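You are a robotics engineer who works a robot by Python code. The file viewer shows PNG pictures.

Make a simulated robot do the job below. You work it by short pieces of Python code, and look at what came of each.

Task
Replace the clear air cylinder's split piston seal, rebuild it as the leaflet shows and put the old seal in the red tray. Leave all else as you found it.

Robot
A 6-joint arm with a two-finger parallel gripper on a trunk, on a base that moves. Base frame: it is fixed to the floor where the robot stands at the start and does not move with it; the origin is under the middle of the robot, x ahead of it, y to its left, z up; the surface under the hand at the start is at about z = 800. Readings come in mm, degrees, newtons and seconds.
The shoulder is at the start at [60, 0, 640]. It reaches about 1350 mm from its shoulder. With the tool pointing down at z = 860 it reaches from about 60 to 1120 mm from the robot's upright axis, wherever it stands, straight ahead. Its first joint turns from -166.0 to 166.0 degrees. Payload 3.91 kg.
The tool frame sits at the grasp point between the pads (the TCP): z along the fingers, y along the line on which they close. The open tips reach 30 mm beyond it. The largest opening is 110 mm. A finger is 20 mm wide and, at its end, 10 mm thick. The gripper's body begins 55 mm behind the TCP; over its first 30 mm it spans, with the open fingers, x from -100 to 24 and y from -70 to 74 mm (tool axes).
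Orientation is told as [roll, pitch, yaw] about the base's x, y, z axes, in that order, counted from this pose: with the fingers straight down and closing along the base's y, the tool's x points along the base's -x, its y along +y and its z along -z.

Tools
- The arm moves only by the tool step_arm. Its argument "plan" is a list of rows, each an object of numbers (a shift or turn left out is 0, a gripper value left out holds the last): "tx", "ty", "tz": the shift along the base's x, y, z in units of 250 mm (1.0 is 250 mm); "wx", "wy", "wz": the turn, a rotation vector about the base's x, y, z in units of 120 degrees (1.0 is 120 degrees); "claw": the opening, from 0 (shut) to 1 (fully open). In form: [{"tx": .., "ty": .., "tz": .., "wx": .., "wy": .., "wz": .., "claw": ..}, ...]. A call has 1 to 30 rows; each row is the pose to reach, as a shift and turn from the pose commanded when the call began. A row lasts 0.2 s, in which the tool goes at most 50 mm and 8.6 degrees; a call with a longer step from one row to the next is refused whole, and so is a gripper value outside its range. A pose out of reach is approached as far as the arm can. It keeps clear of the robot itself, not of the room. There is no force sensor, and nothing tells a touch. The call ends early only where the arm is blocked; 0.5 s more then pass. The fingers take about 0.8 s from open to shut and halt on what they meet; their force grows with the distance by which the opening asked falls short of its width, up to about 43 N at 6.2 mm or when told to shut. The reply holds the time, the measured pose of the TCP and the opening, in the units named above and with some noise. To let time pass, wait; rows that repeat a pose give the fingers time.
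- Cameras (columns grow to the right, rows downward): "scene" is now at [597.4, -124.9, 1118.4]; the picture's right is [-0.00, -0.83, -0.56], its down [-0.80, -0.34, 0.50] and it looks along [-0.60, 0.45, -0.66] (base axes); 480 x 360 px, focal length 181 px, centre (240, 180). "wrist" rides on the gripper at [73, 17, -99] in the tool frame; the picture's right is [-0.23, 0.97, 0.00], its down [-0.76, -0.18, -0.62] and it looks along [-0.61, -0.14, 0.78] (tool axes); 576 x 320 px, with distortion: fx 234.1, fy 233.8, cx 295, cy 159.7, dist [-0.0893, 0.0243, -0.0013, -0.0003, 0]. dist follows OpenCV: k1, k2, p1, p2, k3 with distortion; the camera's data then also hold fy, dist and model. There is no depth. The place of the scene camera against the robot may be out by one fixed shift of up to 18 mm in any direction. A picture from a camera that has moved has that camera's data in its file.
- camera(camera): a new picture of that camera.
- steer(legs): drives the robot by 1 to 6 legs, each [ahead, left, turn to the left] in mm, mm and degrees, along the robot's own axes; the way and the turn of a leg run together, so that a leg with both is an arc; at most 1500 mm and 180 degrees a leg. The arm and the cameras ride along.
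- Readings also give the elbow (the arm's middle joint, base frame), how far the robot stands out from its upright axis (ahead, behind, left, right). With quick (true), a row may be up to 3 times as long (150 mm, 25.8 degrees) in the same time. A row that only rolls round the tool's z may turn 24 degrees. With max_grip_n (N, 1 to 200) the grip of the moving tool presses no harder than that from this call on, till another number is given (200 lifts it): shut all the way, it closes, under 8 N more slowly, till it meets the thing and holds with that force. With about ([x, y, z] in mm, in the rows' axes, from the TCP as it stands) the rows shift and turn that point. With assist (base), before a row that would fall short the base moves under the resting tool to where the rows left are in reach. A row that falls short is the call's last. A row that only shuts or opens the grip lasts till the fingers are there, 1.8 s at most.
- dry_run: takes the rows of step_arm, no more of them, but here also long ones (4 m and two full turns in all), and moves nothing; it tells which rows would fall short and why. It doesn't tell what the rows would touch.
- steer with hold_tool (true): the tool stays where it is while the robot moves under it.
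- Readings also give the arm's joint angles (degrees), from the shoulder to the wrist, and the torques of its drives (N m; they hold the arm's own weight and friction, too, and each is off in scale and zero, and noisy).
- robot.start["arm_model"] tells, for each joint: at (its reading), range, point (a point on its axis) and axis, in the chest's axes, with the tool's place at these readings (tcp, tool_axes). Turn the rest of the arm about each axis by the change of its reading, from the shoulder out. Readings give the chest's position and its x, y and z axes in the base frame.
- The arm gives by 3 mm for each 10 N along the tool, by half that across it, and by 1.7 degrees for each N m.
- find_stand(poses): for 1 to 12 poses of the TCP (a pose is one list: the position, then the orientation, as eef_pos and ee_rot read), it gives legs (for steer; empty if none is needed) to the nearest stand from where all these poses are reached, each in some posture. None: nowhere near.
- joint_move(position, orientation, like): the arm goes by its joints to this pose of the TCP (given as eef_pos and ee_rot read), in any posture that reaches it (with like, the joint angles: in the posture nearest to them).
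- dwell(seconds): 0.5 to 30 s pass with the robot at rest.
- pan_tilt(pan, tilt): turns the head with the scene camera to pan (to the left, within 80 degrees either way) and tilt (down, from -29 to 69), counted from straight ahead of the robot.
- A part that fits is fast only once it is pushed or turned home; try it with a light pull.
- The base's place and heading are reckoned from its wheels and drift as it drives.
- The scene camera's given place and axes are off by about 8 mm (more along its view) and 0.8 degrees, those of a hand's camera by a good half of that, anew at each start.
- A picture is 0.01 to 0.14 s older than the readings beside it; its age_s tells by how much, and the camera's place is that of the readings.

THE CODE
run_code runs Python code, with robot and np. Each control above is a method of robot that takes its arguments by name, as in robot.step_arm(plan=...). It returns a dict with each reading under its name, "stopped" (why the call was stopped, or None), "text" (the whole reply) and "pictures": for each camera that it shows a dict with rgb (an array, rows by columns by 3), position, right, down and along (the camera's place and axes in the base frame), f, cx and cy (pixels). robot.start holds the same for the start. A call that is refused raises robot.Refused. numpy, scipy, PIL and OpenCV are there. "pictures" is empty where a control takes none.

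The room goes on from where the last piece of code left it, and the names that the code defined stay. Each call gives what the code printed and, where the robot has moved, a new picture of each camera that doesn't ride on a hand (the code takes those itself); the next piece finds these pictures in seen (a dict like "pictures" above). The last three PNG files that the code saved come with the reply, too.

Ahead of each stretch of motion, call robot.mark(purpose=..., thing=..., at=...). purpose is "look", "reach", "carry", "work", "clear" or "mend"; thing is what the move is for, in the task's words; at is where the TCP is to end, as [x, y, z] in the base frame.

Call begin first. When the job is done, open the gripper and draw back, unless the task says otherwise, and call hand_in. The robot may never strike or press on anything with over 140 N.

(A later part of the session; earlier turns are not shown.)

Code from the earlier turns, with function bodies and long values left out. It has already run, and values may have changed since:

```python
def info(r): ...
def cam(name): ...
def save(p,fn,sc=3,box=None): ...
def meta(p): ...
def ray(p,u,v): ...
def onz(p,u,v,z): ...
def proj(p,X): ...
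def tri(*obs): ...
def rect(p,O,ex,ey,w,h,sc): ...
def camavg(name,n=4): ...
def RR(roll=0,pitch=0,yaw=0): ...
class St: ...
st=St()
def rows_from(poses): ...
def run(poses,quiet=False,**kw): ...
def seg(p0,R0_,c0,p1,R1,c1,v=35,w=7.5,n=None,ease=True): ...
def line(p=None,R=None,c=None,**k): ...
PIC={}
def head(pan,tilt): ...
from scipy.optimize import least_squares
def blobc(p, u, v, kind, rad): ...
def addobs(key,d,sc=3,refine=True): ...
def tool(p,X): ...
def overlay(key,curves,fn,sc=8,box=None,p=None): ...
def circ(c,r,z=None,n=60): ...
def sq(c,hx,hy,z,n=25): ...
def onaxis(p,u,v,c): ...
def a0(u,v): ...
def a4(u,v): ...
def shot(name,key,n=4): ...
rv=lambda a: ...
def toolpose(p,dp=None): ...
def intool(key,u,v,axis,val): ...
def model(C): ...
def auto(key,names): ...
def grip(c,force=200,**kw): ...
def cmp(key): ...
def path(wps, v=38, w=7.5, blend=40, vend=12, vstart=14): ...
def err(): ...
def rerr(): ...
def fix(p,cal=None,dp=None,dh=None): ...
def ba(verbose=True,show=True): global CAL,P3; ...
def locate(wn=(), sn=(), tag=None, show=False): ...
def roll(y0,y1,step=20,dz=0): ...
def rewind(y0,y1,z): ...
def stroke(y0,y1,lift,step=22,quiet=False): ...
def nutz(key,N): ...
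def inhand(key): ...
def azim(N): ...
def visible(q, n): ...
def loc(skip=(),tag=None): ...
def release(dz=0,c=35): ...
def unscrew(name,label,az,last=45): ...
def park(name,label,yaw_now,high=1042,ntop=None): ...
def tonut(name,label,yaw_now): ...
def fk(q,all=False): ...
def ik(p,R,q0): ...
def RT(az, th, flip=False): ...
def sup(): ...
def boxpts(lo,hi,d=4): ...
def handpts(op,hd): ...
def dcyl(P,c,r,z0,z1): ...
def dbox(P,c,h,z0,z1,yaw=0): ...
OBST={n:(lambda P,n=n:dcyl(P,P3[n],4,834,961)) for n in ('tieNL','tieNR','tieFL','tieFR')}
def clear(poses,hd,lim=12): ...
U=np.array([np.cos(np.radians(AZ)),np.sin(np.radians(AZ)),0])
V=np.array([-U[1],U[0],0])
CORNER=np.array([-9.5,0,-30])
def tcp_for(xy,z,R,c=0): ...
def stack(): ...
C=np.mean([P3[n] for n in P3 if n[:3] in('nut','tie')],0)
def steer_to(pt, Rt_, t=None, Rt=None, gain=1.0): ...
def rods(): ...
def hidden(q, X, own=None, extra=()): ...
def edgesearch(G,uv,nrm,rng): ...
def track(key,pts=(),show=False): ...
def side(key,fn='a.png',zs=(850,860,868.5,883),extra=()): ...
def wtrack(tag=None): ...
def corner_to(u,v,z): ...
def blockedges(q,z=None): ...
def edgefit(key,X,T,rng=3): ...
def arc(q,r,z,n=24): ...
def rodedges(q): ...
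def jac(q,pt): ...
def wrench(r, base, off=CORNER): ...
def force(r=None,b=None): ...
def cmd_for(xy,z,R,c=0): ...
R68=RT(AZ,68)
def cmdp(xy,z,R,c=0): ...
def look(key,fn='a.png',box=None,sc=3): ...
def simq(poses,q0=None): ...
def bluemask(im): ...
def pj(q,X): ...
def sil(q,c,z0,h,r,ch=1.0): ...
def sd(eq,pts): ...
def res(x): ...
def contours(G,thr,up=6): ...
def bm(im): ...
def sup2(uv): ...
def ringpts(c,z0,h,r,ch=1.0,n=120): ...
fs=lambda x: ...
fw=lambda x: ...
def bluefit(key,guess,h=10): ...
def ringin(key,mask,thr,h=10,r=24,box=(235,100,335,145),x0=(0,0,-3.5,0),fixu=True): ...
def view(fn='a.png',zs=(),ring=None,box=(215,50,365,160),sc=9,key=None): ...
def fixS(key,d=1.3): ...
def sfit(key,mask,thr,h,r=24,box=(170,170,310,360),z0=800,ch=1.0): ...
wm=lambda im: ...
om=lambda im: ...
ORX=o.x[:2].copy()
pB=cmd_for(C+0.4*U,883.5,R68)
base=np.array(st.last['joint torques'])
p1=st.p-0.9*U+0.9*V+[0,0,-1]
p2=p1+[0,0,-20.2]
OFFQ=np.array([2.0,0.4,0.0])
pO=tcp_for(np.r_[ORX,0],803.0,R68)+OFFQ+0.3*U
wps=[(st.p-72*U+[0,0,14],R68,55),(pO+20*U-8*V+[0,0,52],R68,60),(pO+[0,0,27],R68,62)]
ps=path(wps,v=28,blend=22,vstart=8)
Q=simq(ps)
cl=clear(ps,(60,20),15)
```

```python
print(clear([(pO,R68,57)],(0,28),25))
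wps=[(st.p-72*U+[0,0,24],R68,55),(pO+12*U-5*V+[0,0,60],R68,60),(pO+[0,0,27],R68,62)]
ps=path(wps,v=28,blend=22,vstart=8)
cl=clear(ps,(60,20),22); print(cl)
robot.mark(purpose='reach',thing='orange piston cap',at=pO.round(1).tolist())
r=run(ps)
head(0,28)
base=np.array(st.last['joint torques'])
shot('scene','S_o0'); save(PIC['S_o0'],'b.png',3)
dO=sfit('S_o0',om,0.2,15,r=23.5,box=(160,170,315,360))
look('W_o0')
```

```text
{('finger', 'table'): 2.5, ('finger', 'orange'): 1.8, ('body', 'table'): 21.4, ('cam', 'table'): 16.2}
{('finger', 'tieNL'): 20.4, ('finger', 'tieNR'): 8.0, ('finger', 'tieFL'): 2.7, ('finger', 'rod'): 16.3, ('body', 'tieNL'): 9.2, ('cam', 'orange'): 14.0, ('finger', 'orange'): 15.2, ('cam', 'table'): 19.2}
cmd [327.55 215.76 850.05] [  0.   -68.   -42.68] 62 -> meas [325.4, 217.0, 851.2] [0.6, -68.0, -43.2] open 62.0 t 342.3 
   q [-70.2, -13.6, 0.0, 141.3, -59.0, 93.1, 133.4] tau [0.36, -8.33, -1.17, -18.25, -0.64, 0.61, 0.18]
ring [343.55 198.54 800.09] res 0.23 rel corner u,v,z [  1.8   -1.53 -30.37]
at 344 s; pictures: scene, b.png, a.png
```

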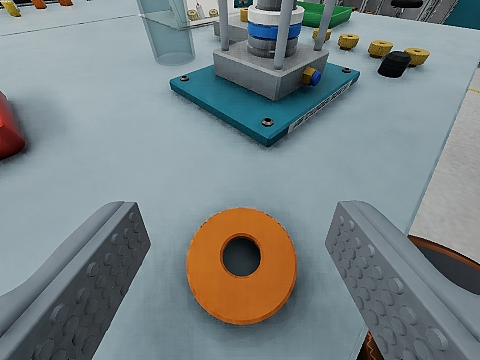

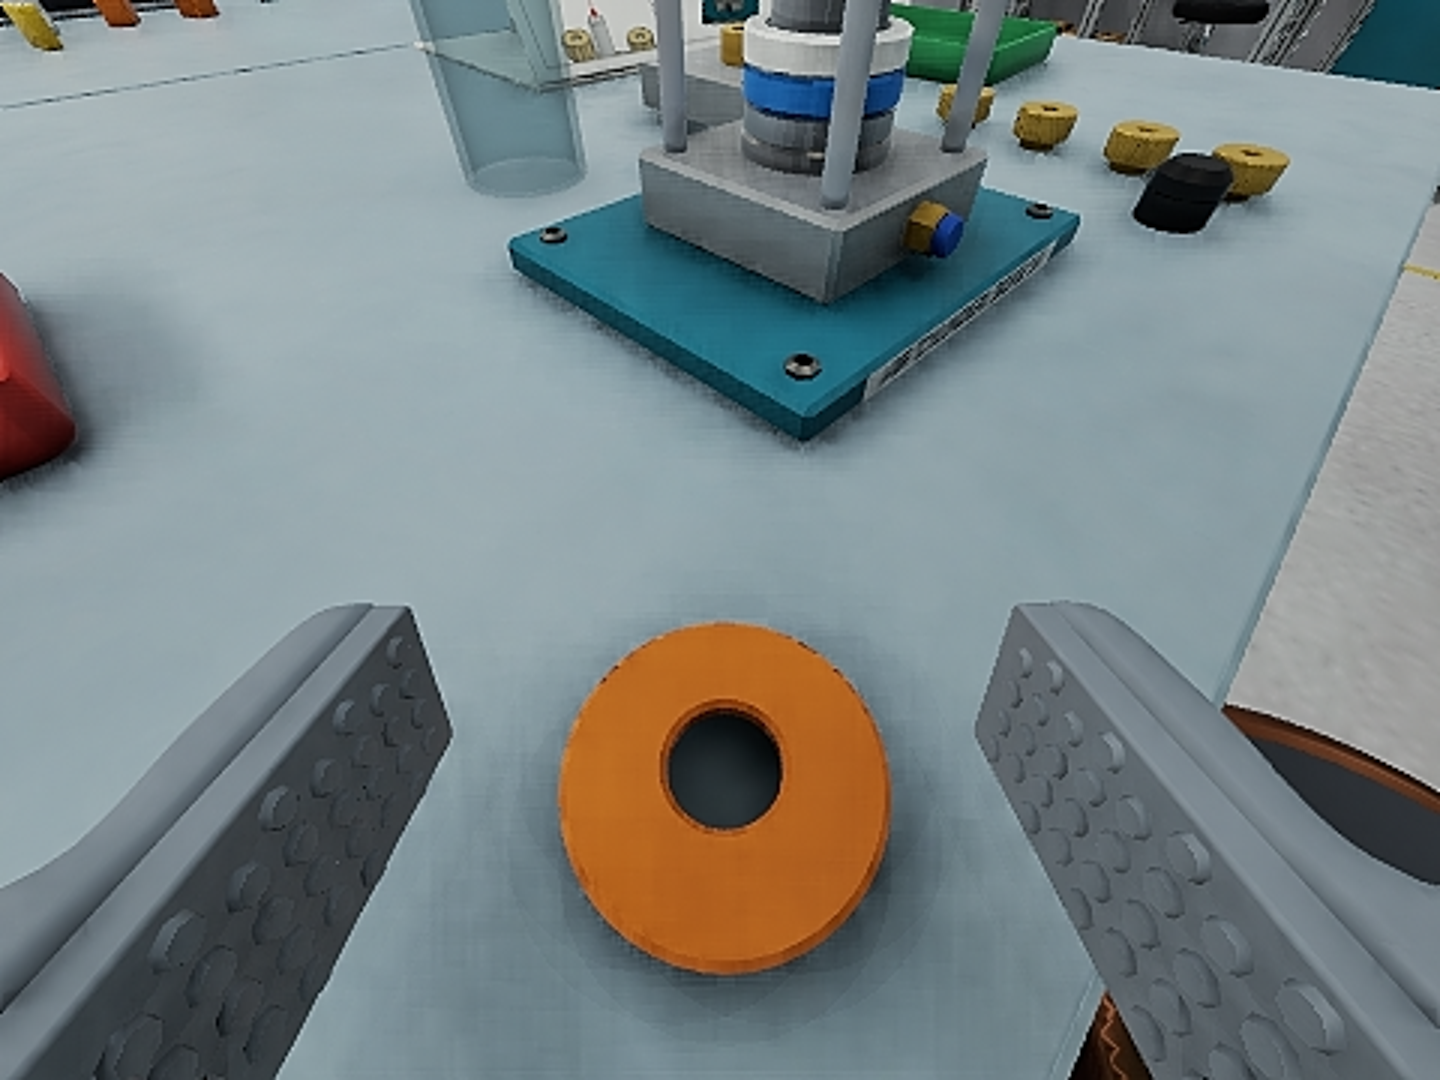

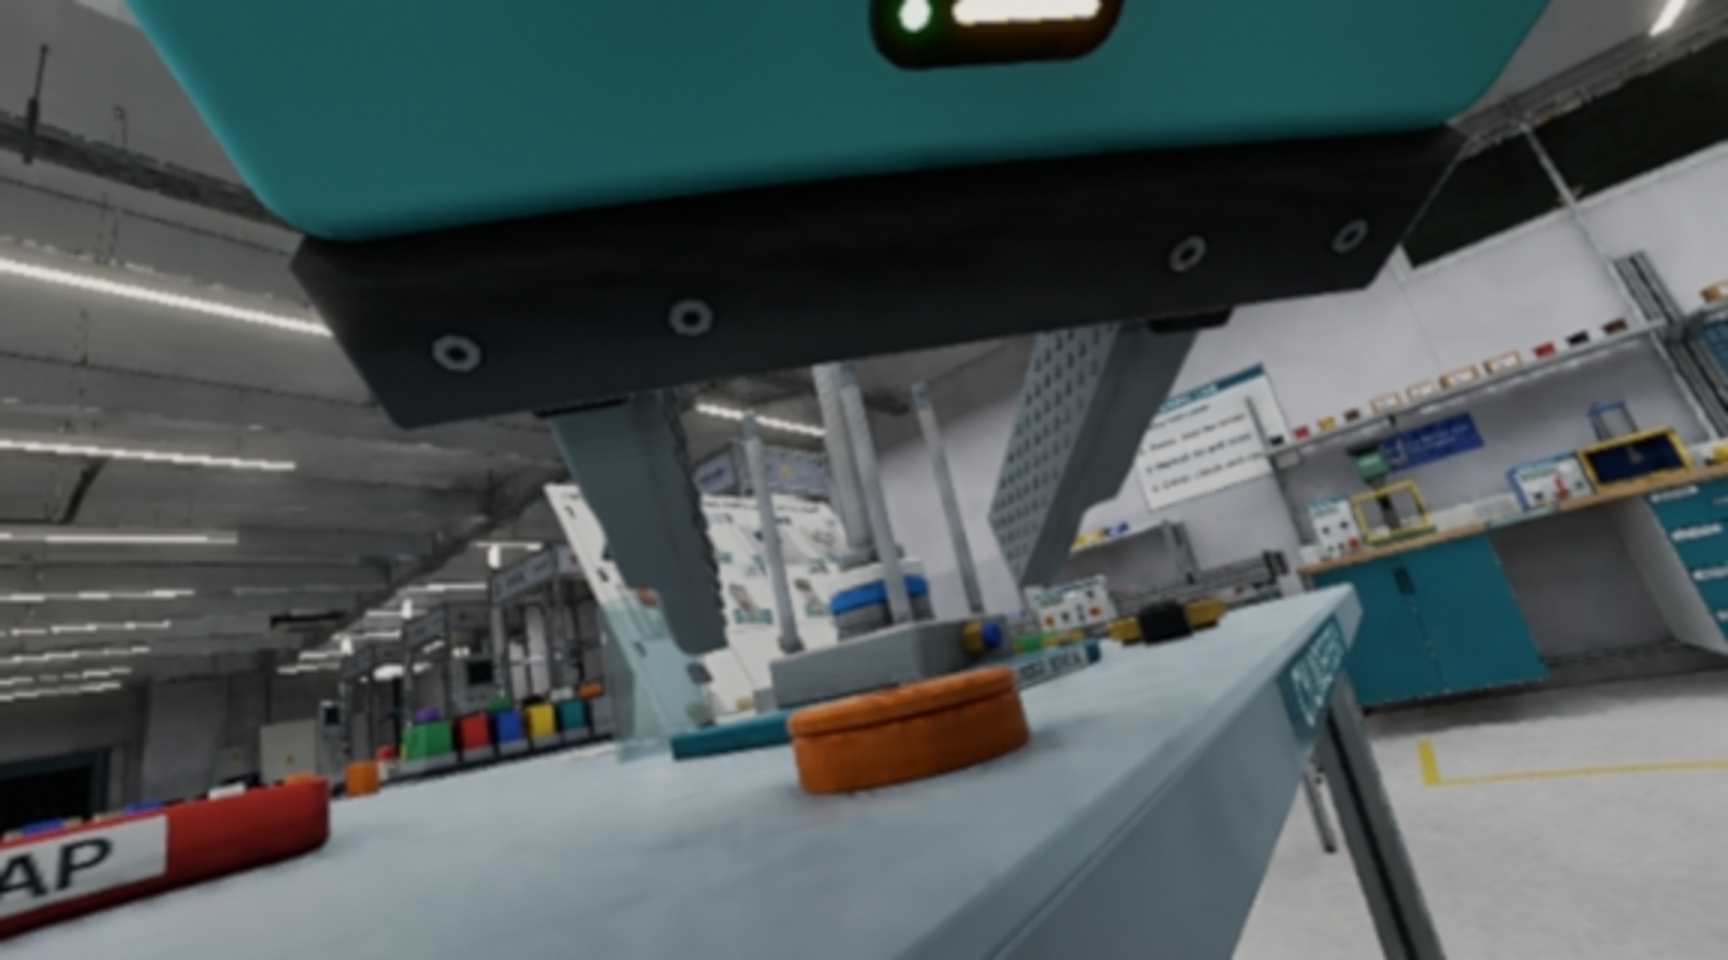

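```python
r=run(line(p=st.p+3.2*U-1.5*V+[0,0,-27.0],c=57,v=14))
force(b=base)
shot('scene','S_o1'); save(PIC['S_o1'],'b.png',2)
dO=sfit('S_o1',om,0.2,15,r=23.5,box=(140,150,335,360))
```

```text
cmd [328.88 212.48 823.05] [  0.   -68.   -42.68] 57.0 -> meas [327.6, 213.1, 825.3] [0.1, -68.1, -42.6] open 56.8 t 345.8 
   q [-69.8, -11.9, 0.0, 143.3, -59.1, 91.0, 136.3] tau [0.36, -9.34, -0.72, -17.24, -0.65, 0.7, 0.23]
   F u,v,z [ 1.51 -2.52  0.89] M [0.25 0.44 0.4 ]
ring [344.5  197.82 800.57] res 0.33 rel corner u,v,z [-1.51  0.14 -4.73]
at 346 s; pictures: scene, b.png
```

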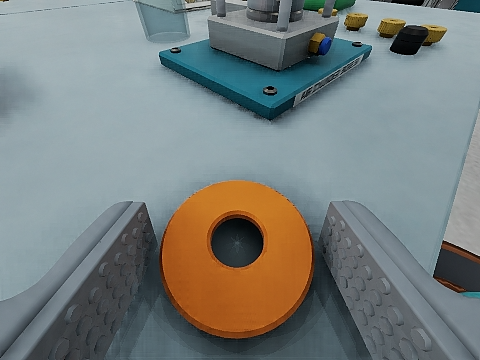

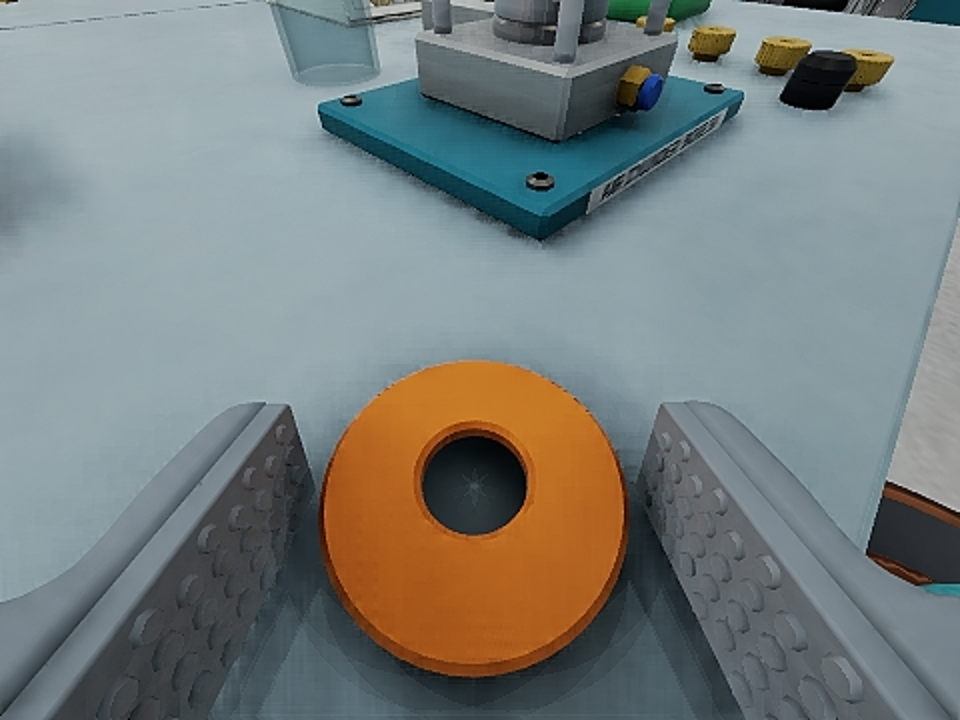

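```python
grip(0); HELD=True
shot('scene','S_o2')
dO=sfit('S_o2',om,0.2,15,r=23.5,box=(140,150,335,360))
assert 45.5<st.last['opening']<48.5
pA=cmd_for(C-dO[0]*U+0.7*U-0.8*V,1002,R68)
wps=[(st.p+[0,0,55],R68,0),(pA-85*U+15*V+[0,0,26],R68,0),(pA+[0,0,14],R68,0),(pA,R68,0)]
ps=path(wps,v=36,blend=[30,45,8],vend=6)
OBST.pop('orange')
print(clear([(p,R,48) for p,R,c in ps],(0,28),25))
uvz=np.array([[ (p+R.apply(CORNER)-C)@U,(p+R.apply(CORNER)-C)@V,(p+R.apply(CORNER))[2]] for p,R,c in ps]); print(uvz.round(0))
assert all(z>1008 for u,v,z in uvz if -45<u<-6) and all(z>975 for u,v,z in uvz if u>-85)
robot.mark(purpose='carry',thing='orange piston cap',at=cmd_for(C,872,R68).round(1).tolist())
r=run(ps)
base=np.array(st.last['joint torques'])
wtrack('o3'); view(ring=[circ(C,8,992)])
shot('scene','S_o3'); save(PIC['S_o3'],'b.png',6,(140,160,340,350))
```

```text
cmd [328.88 212.48 823.05] [  0.   -68.   -42.68] 0 -> meas [328.0, 212.6, 825.2] [-0.3, -68.0, -42.4] open 47.0 t 346.8 
   q [-69.7, -11.9, 0.0, 143.3, -59.1, 90.9, 136.0] tau [1.21, -9.75, -1.27, -17.05, -0.82, 0.86, 0.17]
ring [344.5  197.13 800.56] res 0.29 rel corner u,v,z [-1.64 -0.15 -4.6 ]
{('finger', 'table'): 14.9, ('cam', 'table'): 15.0, ('finger', 'rod'): 17.0}
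[[-189.   33.  815.]
 [-189.   33.  836.]
 [-183.   32.  864.]
 [-166.   30.  894.]
 [-147.   27.  924.]
 [-128.   23.  953.]
 [-109.   20.  982.]
 [ -88.   17. 1008.]
 [ -62.   13. 1019.]
 [ -36.    8. 1019.]
 [ -14.    4. 1016.]
 [   1.    2. 1013.]
 [   4.    1. 1005.]
 [   4.    1. 1000.]]
cmd [ 449.34   57.53 1019.75] [  0.   -68.   -42.68] 0 -> meas [449.0, 57.3, 1022.6] [0.0, -68.0, -42.5] open 47.0 t 350.0 
   q [-36.8, -27.5, 0.0, 131.5, -70.6, 75.2, 99.4] tau [1.34, 1.99, -1.63, -21.85, -1.01, 0.01, 0.08]
true [ 447.82   56.84 1022.6 ] [ -0.09 -67.99 -42.42] dp [-1.18 -0.46 -0.  ] n 20 med 0.58 | corner u,v,z [   3.75   -0.46 1002.55]
at 350 s; pictures: scene, a.png, b.png
```

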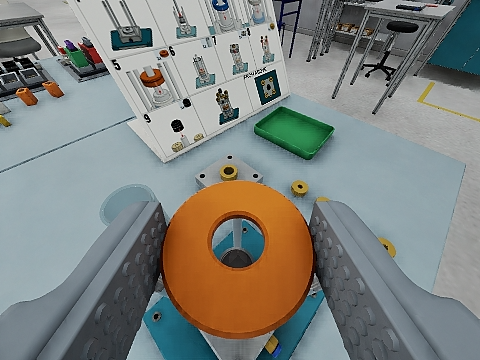

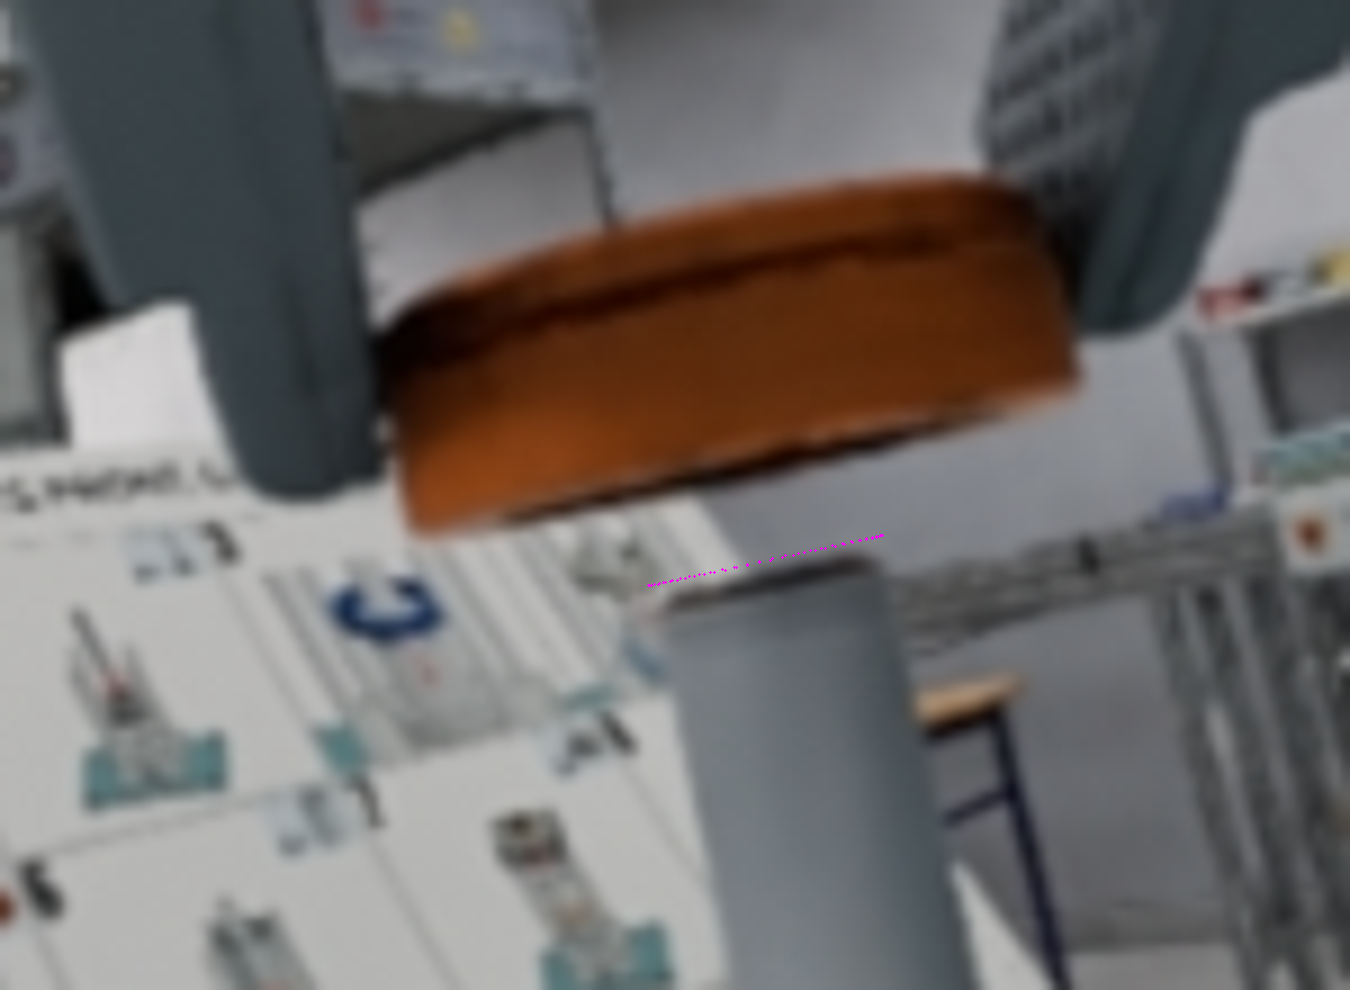

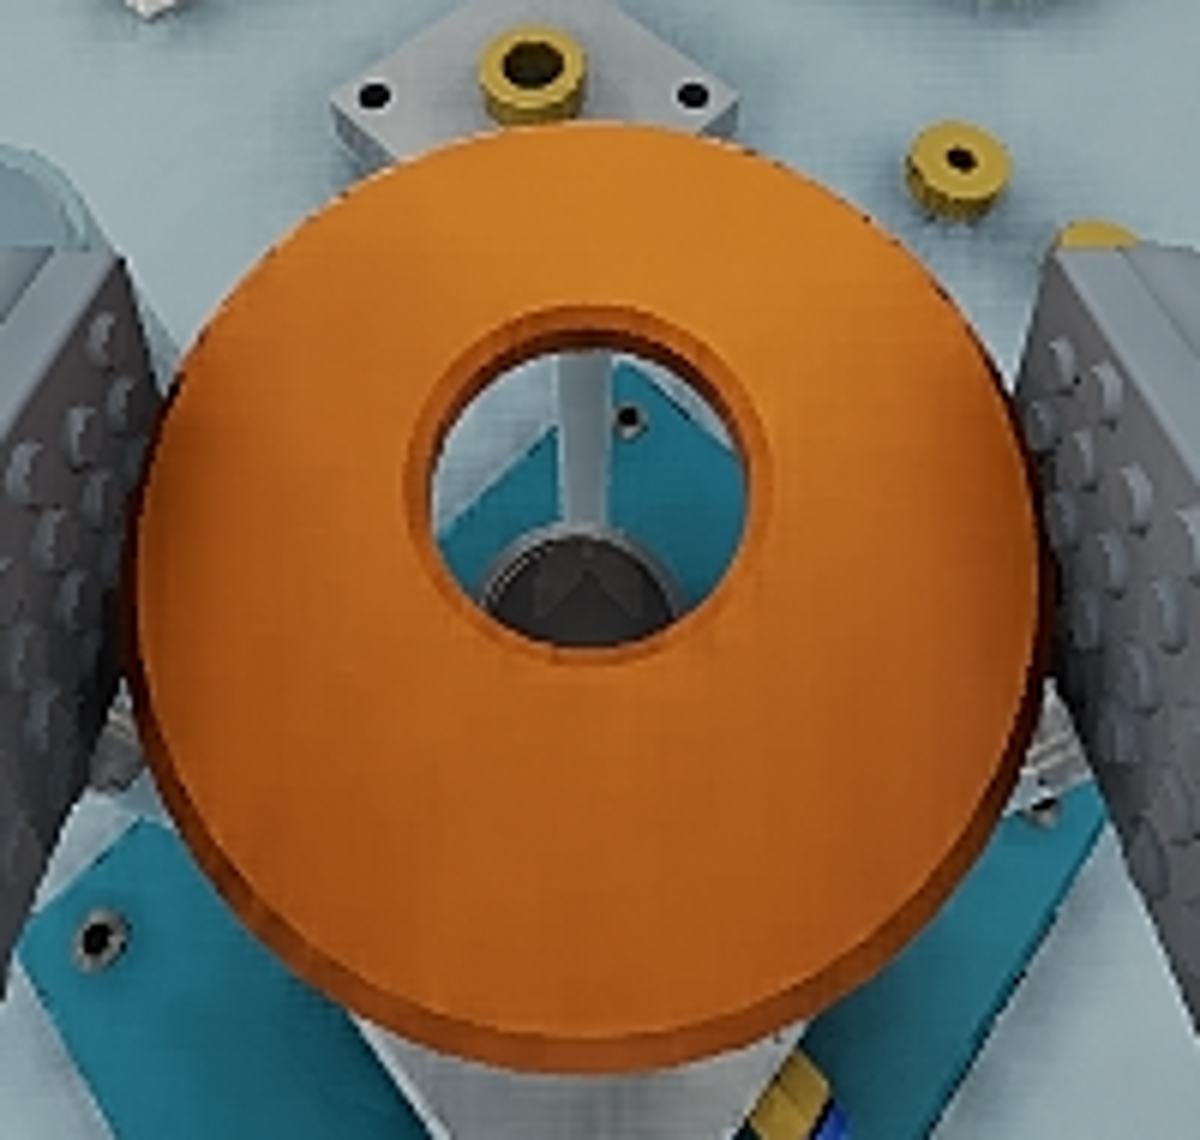

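```python
S=fixS('S_o3'); t,Rt=toolpose(PIC['S_o3']); cor=t+Rt.apply(CORNER); print(cor)
def px(x,y): return (140+(x+0.5)/6-0.5,160+(y+0.5)/6-0.5)
ztop=cor[2]-4.6+15
def fitc(pts,z,r=None):
    P=np.array([onz(S,*px(*q),z) for q in pts])[:,:2]
    o=least_squares(lambda x:np.linalg.norm(P-x[:2],axis=1)-(x[2] if r is None else r),np.r_[P.mean(0)-(0 if r is None else 5*U[:2]),8.]); return o.x
b=fitc([(590,303),(403,485),(773,485),(590,665),(455,360),(725,360)],ztop); print('bore chamfer',b)
b2=fitc([(590,328),(428,490),(752,490),(590,650)],ztop-1); print('bore',b2)
for z in(989,990.5):
    r_=fitc([(583,520),(480,592),(684,603),(520,541),(645,541)],z,8.0); d=np.r_[r_[:2]-b[:2],0]; print('rod',z,r_,'rod-bore u,v',d@U,d@V, 'rod-C',(np.r_[r_[:2],0]-C)@U,(np.r_[r_[:2],0]-C)@V)
print('bore-corner',(np.r_[b[:2],0]-cor)@U,(np.r_[b[:2],0]-cor)@V)
```

```text
[ 465.69   40.45 1002.55]
bore chamfer [464.53  41.47   9.42]
bore [464.43  41.47   8.42]
rod 989 [463.19  43.56   8.  ] rod-bore u,v -2.4063031696945485 0.6309004373684144 rod-C -0.19934461172059725 0.13208079331924058
rod 990.5 [462.75  43.96   8.  ] rod-bore u,v -2.9942963924015964 0.6262596594095986 rod-C -0.7873378344276452 0.12744001536042493
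bore-corner -1.5463778998966315 -0.03874139782752364
at 350 s; pictures: none, as the robot has not moved
```

```python
r=run(line(p=st.p-2.5*U+0.6*V+[0,0,-14.0],v=8))
wtrack('o4')
shot('scene','S_o4'); save(PIC['S_o4'],'b.png',12,(190,195,290,290))
```

```text
cmd [ 447.91   59.66 1005.75] [  0.   -68.   -42.68] 0.0 -> meas [445.6, 56.9, 1005.4] [-0.2, -68.0, -42.3] open 47.0 t 351.2 
   q [-37.5, -27.3, 0.0, 133.1, -70.8, 75.3, 101.2] tau [1.54, 2.1, -0.97, -21.75, -1.14, 0.07, 0.19]
true [ 444.3    58.58 1005.4 ] [ -0.2  -67.98 -42.77] dp [-1.3   1.68  0.  ] n 41 med 0.34 | corner u,v,z [ -0.01  -1.78 985.35]
at 351 s; pictures: scene, b.png
```

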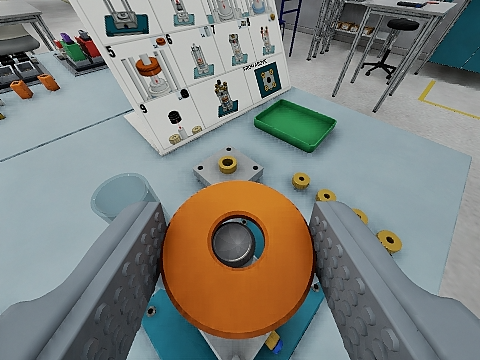

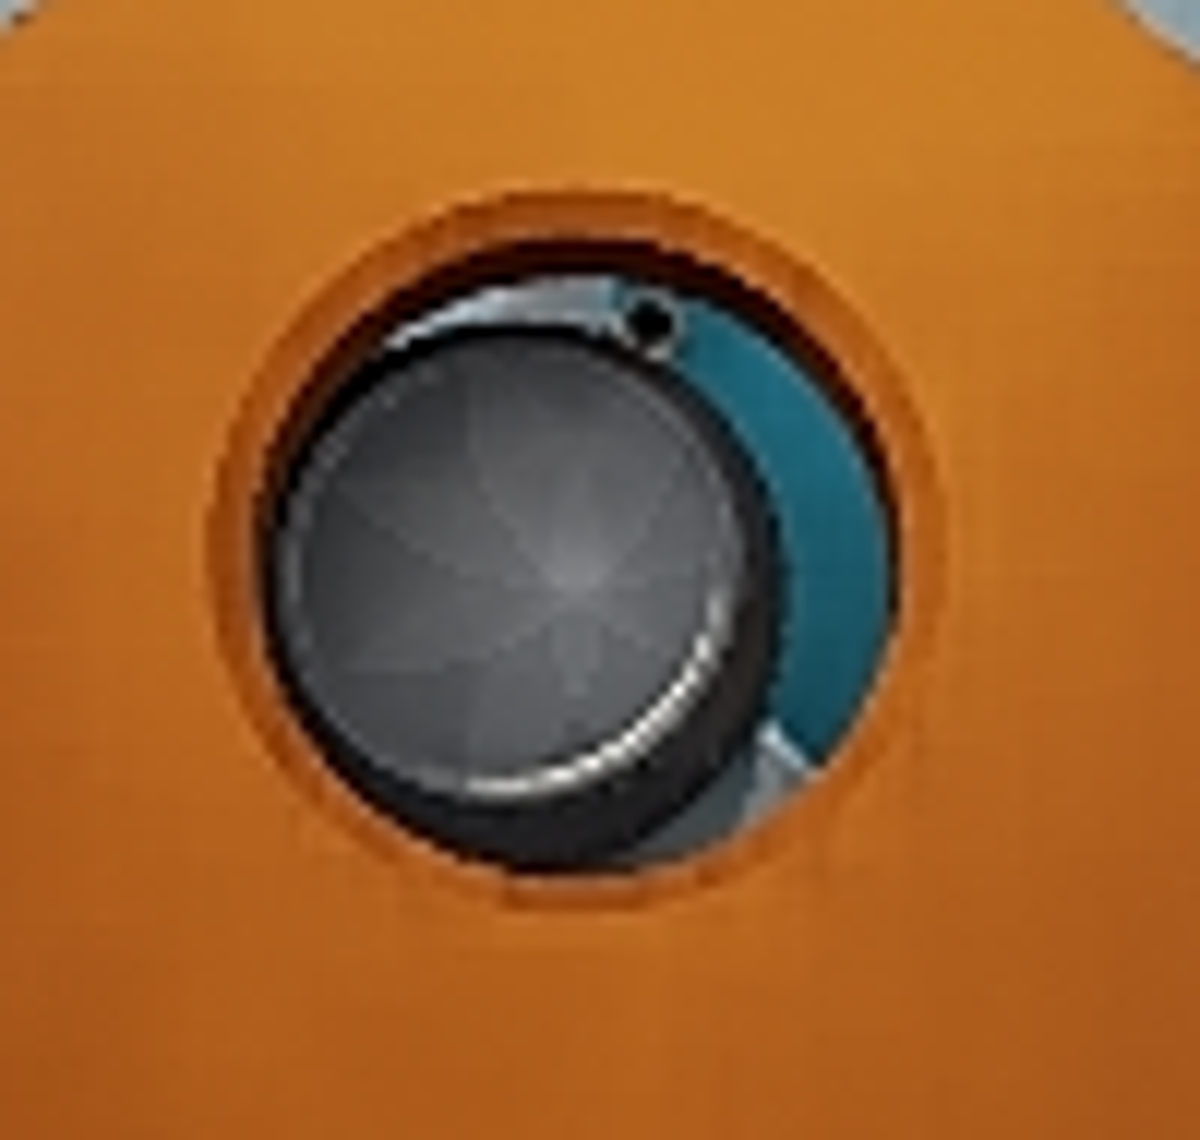

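```python
S=fixS('S_o4'); t,Rt=toolpose(PIC['S_o4']); cor=t+Rt.apply(CORNER); print(cor)
def px(x,y): return (190+(x+0.5)/12-0.5,195+(y+0.5)/12-0.5)
ztop=cor[2]-4.6+15
b=fitc([(580,190),(204,560),(948,560),(580,910)],ztop); print('bore chamfer',b)
for z in(989,991,993):
    r_=fitc([(520,345),(283,570),(745,560),(510,797)],z); d=np.r_[r_[:2]-b[:2],0]; print('rod',z,r_,'rod-bore u,v',d@U,d@V, 'rod-C',(np.r_[r_[:2],0]-C)@U,(np.r_[r_[:2],0]-C)@V)
view(ring=[circ(C,8,992),circ(C,8,970)])
```

```text
[462.03  42.03 985.35]
bore chamfer [460.81  43.09   9.41]
rod 989 [463.11  43.36   6.51] rod-bore u,v 1.501102348468603 1.763346450431503 rod-C -0.12477541180884777 -0.06949170215227612
rod 991 [462.49  43.85   6.3 ] rod-bore u,v 0.7161761511204814 1.7068525911331647 rod-C -0.9097016091569692 -0.12598556145061468
rod 993 [461.88  44.35   6.08] rod-bore u,v -0.06875004623283941 1.650358731839291 rod-C -1.6946278065102902 -0.18247942074448845
at 351 s; pictures: a.png
```

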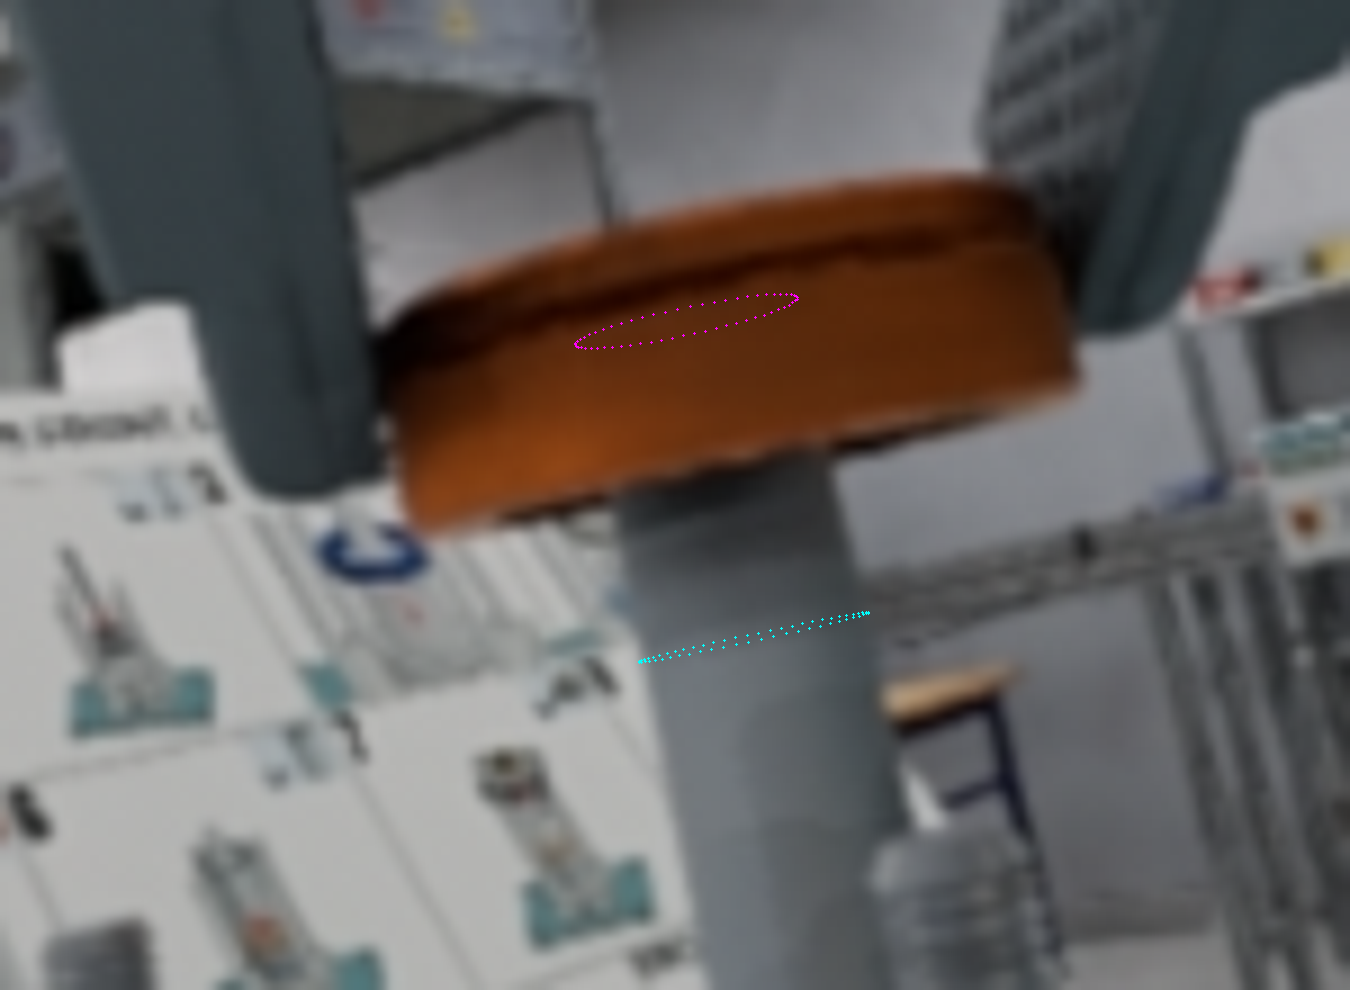

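```python
p1=st.p+0.9*U+1.5*V
ps=[(p1,R68,0),(p1+[0,0,-1.5],R68,0)]+seg(p1+[0,0,-1.5],R68,0,p1+[0,0,-13],R68,0,v=5)
base=np.array(st.last['joint torques'])
r=run(ps)
force(b=base)
wtrack('o5'); view(ring=[circ(C,8,992),circ(C,8,960)])
```

```text
cmd [449.59  60.16 992.75] [  0.   -68.   -42.68] 0.0 -> meas [447.0, 57.6, 996.7] [-0.2, -68.1, -42.3] open 47.0 t 352.5 
   q [-37.2, -26.9, 0.0, 134.0, -71.2, 74.5, 102.5] tau [0.32, 1.83, -1.99, -21.14, -1.07, 0.07, 0.15]
   F u,v,z [-3.79 -0.45 -0.5 ] M [-0.01 -0.35  0.09]
true [446.47  58.84 996.7 ] [ -0.36 -68.04 -42.39] dp [-0.53  1.24 -0.  ] n 54 med 0.31 | corner u,v,z [  1.43  -0.03 976.67]
at 352 s; pictures: scene, a.png
```

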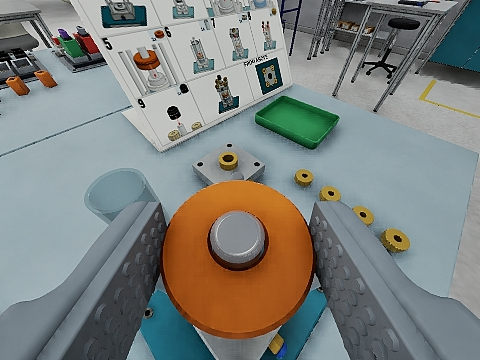

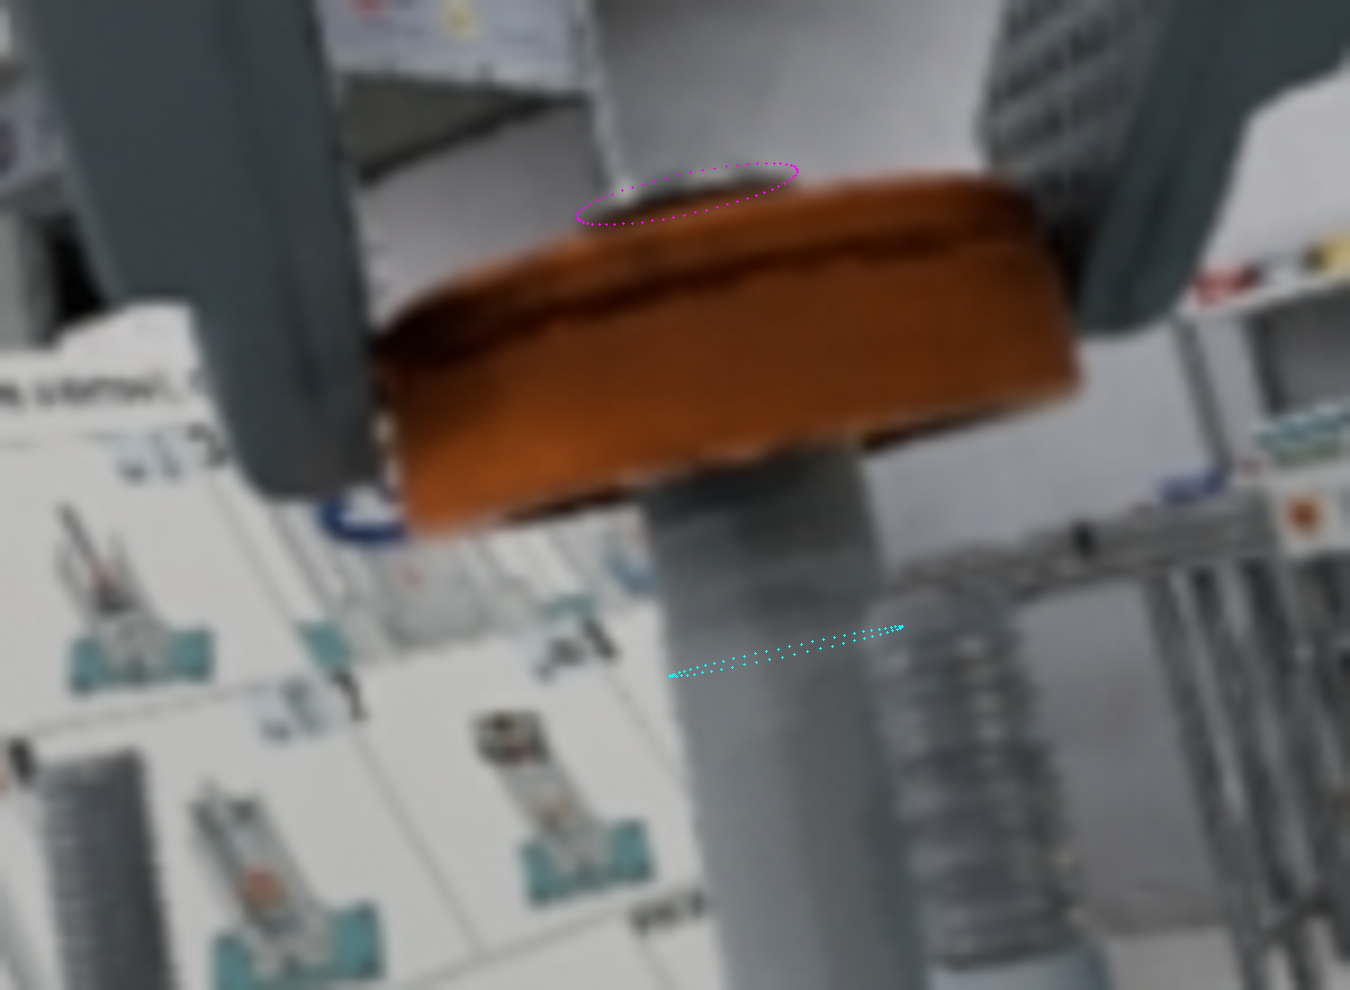

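```python
head(60,20)
pB=np.array([449.7,59.2,cmd_for(C,886,R68)[2]])
ps=path([(pB,R68,0)],v=16,vend=6,vstart=8)
r=run(ps)
force(b=base)
base=np.array(st.last['joint torques'])
wtrack('o6'); view(zs=(859.6,867.8),ring=[circ(C,8,905)])
```

```text
cmd [449.7   59.2  903.75] [  0.   -68.   -42.68] 0 -> meas [448.2, 59.1, 903.1] [-0.3, -68.1, -42.3] open 47.0 t 356.0 
   q [-37.2, -23.2, 0.0, 141.9, -74.6, 71.2, 114.1] tau [0.4, -0.02, -1.61, -20.0, -0.87, 0.04, -0.08]
   F u,v,z [-5.22 -4.85  0.36] M [ 0.15 -0.05  0.96]
true [446.87  59.56 903.46] [ -0.28 -68.1  -42.51] dp [-1.33  0.46  0.36] n 100 med 0.21 | corner u,v,z [  1.25   0.75 883.46]
at 356 s; pictures: scene, a.png
```

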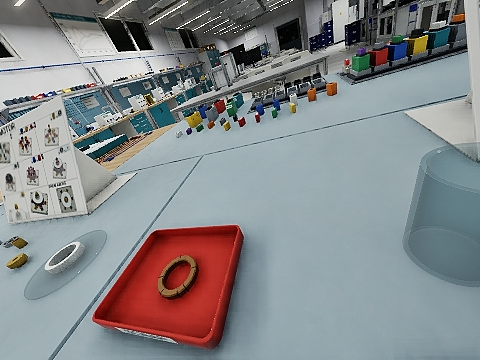

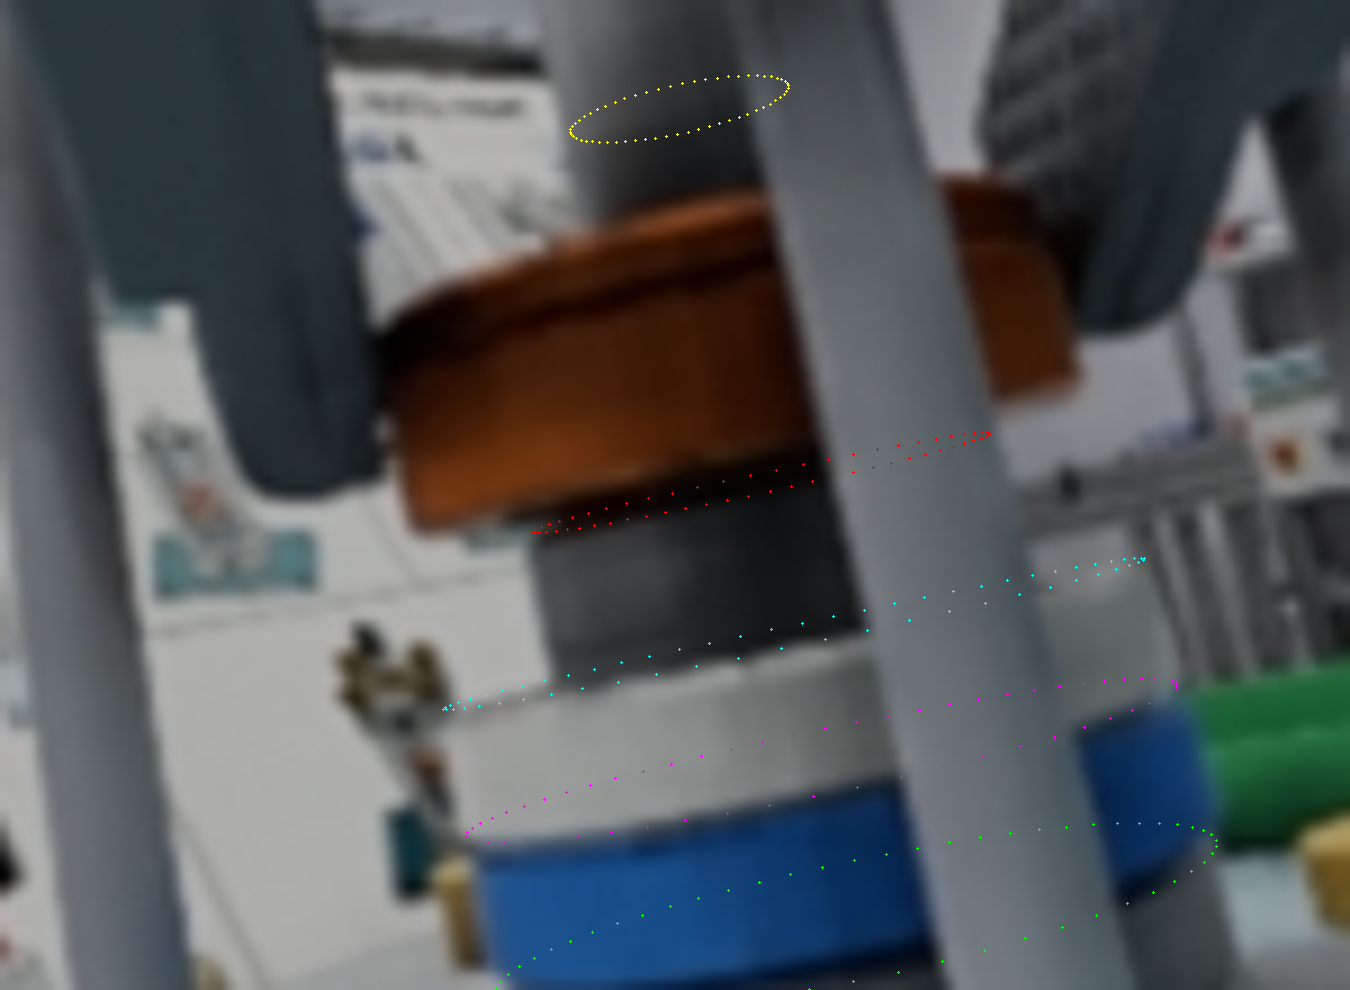

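```python
robot.mark(purpose='work',thing='orange piston cap',at=(st.p+[0,0,-15]).round(1).tolist())
r=run(line(p=st.p+0.3*U-0.7*V+[0,0,-13.0],v=4))
force(b=base)
wtrack('o7'); view(zs=(859.6,867.8,882.5),ring=[circ(C,8,905)])
```

```text
cmd [449.45  58.48 890.75] [  0.   -68.   -42.68] 0.0 -> meas [447.9, 57.8, 891.5] [0.0, -68.1, -42.6] open 47.0 t 357.1 
   q [-37.1, -22.8, 0.0, 142.9, -75.3, 70.7, 115.6] tau [1.28, 0.64, -0.69, -16.87, -0.03, 0.32, 0.13]
   F u,v,z [ 0.49 -2.86 -4.49] M [ 0.23 -0.26 -0.03]
true [446.55  58.84 893.42] [ -0.01 -68.11 -42.63] dp [-1.35  1.04  1.92] n 99 med 0.2 | corner u,v,z [  1.5    0.1  873.42]
at 357 s; pictures: scene, a.png
```

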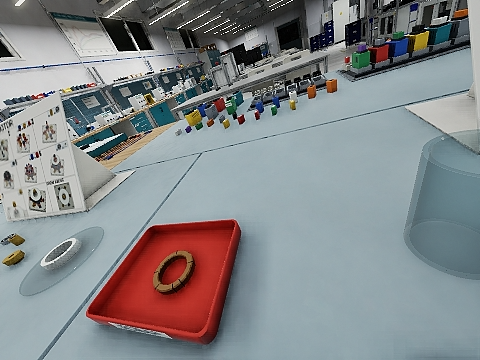

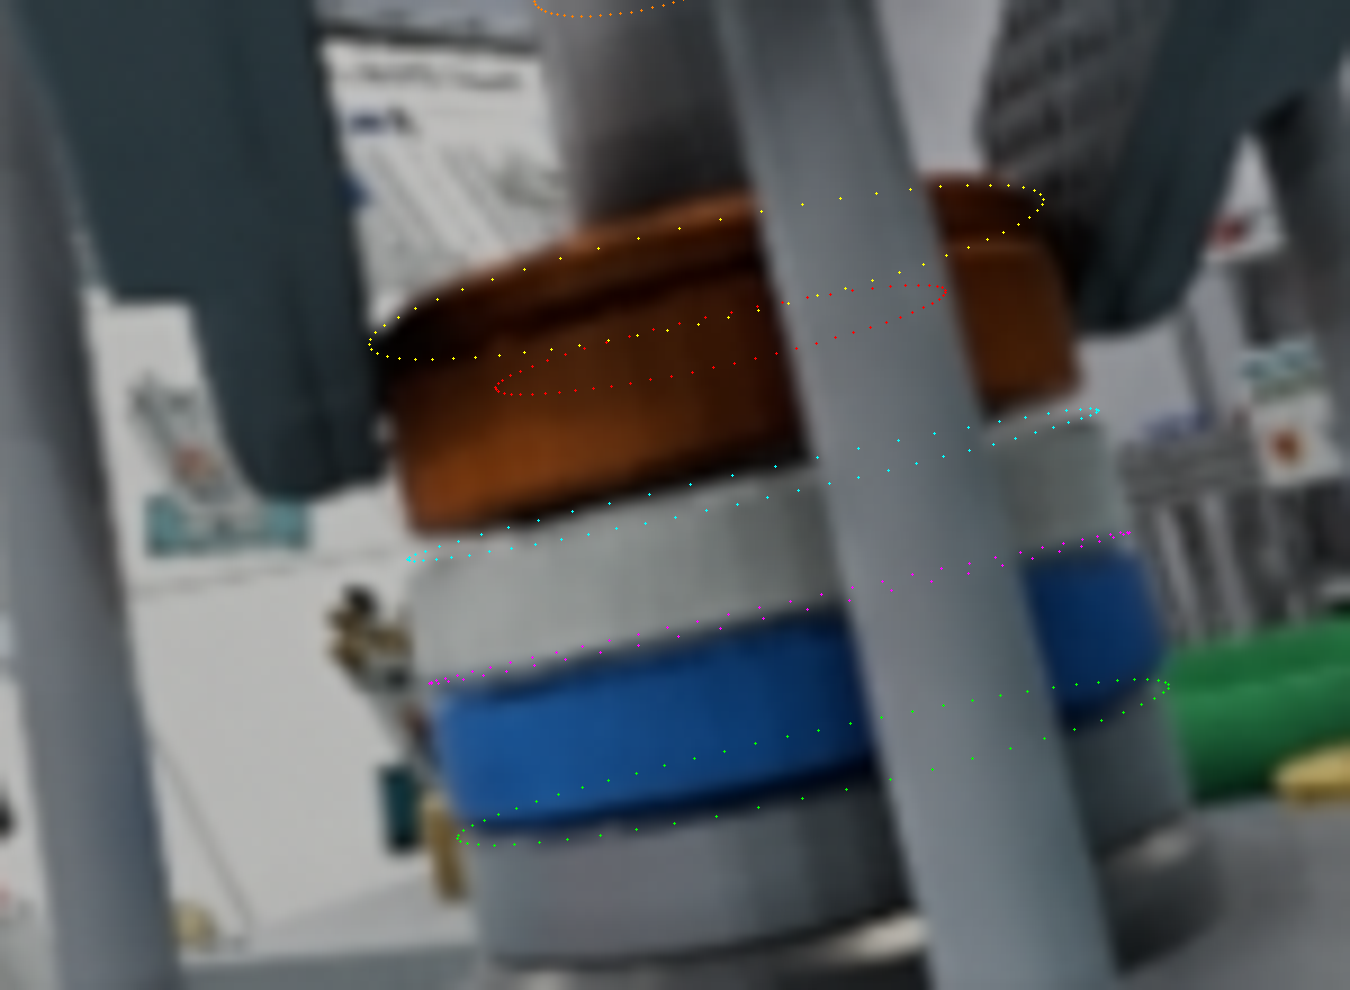

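```python
pSeat=st.p.copy()
r=run(line(p=st.p+[0,0,-5.0],v=2.5))
force(b=base)
wtrack('o8'); view(zs=(859.6,867.8,882.5),ring=[circ(C,8,905)])
```

```text
cmd [449.45  58.48 885.75] [  0.   -68.   -42.68] 0.0 -> meas [447.7, 59.1, 892.6] [0.0, -68.6, -42.5] open 47.0 t 358.0 
   q [-37.2, -22.6, 0.0, 143.1, -75.8, 70.9, 116.1] tau [1.61, 4.99, -0.81, -10.2, 1.88, -0.86, 0.1]
   F u,v,z [  2.19  -2.88 -17.07] M [ 0.26 -0.46  0.12]
true [446.2   59.18 892.09] [ -0.01 -68.59 -42.59] dp [-1.5   0.08 -0.51] n 98 med 0.23 | corner u,v,z [  1.19   0.13 872.3 ]
at 358 s; pictures: scene, a.png
```

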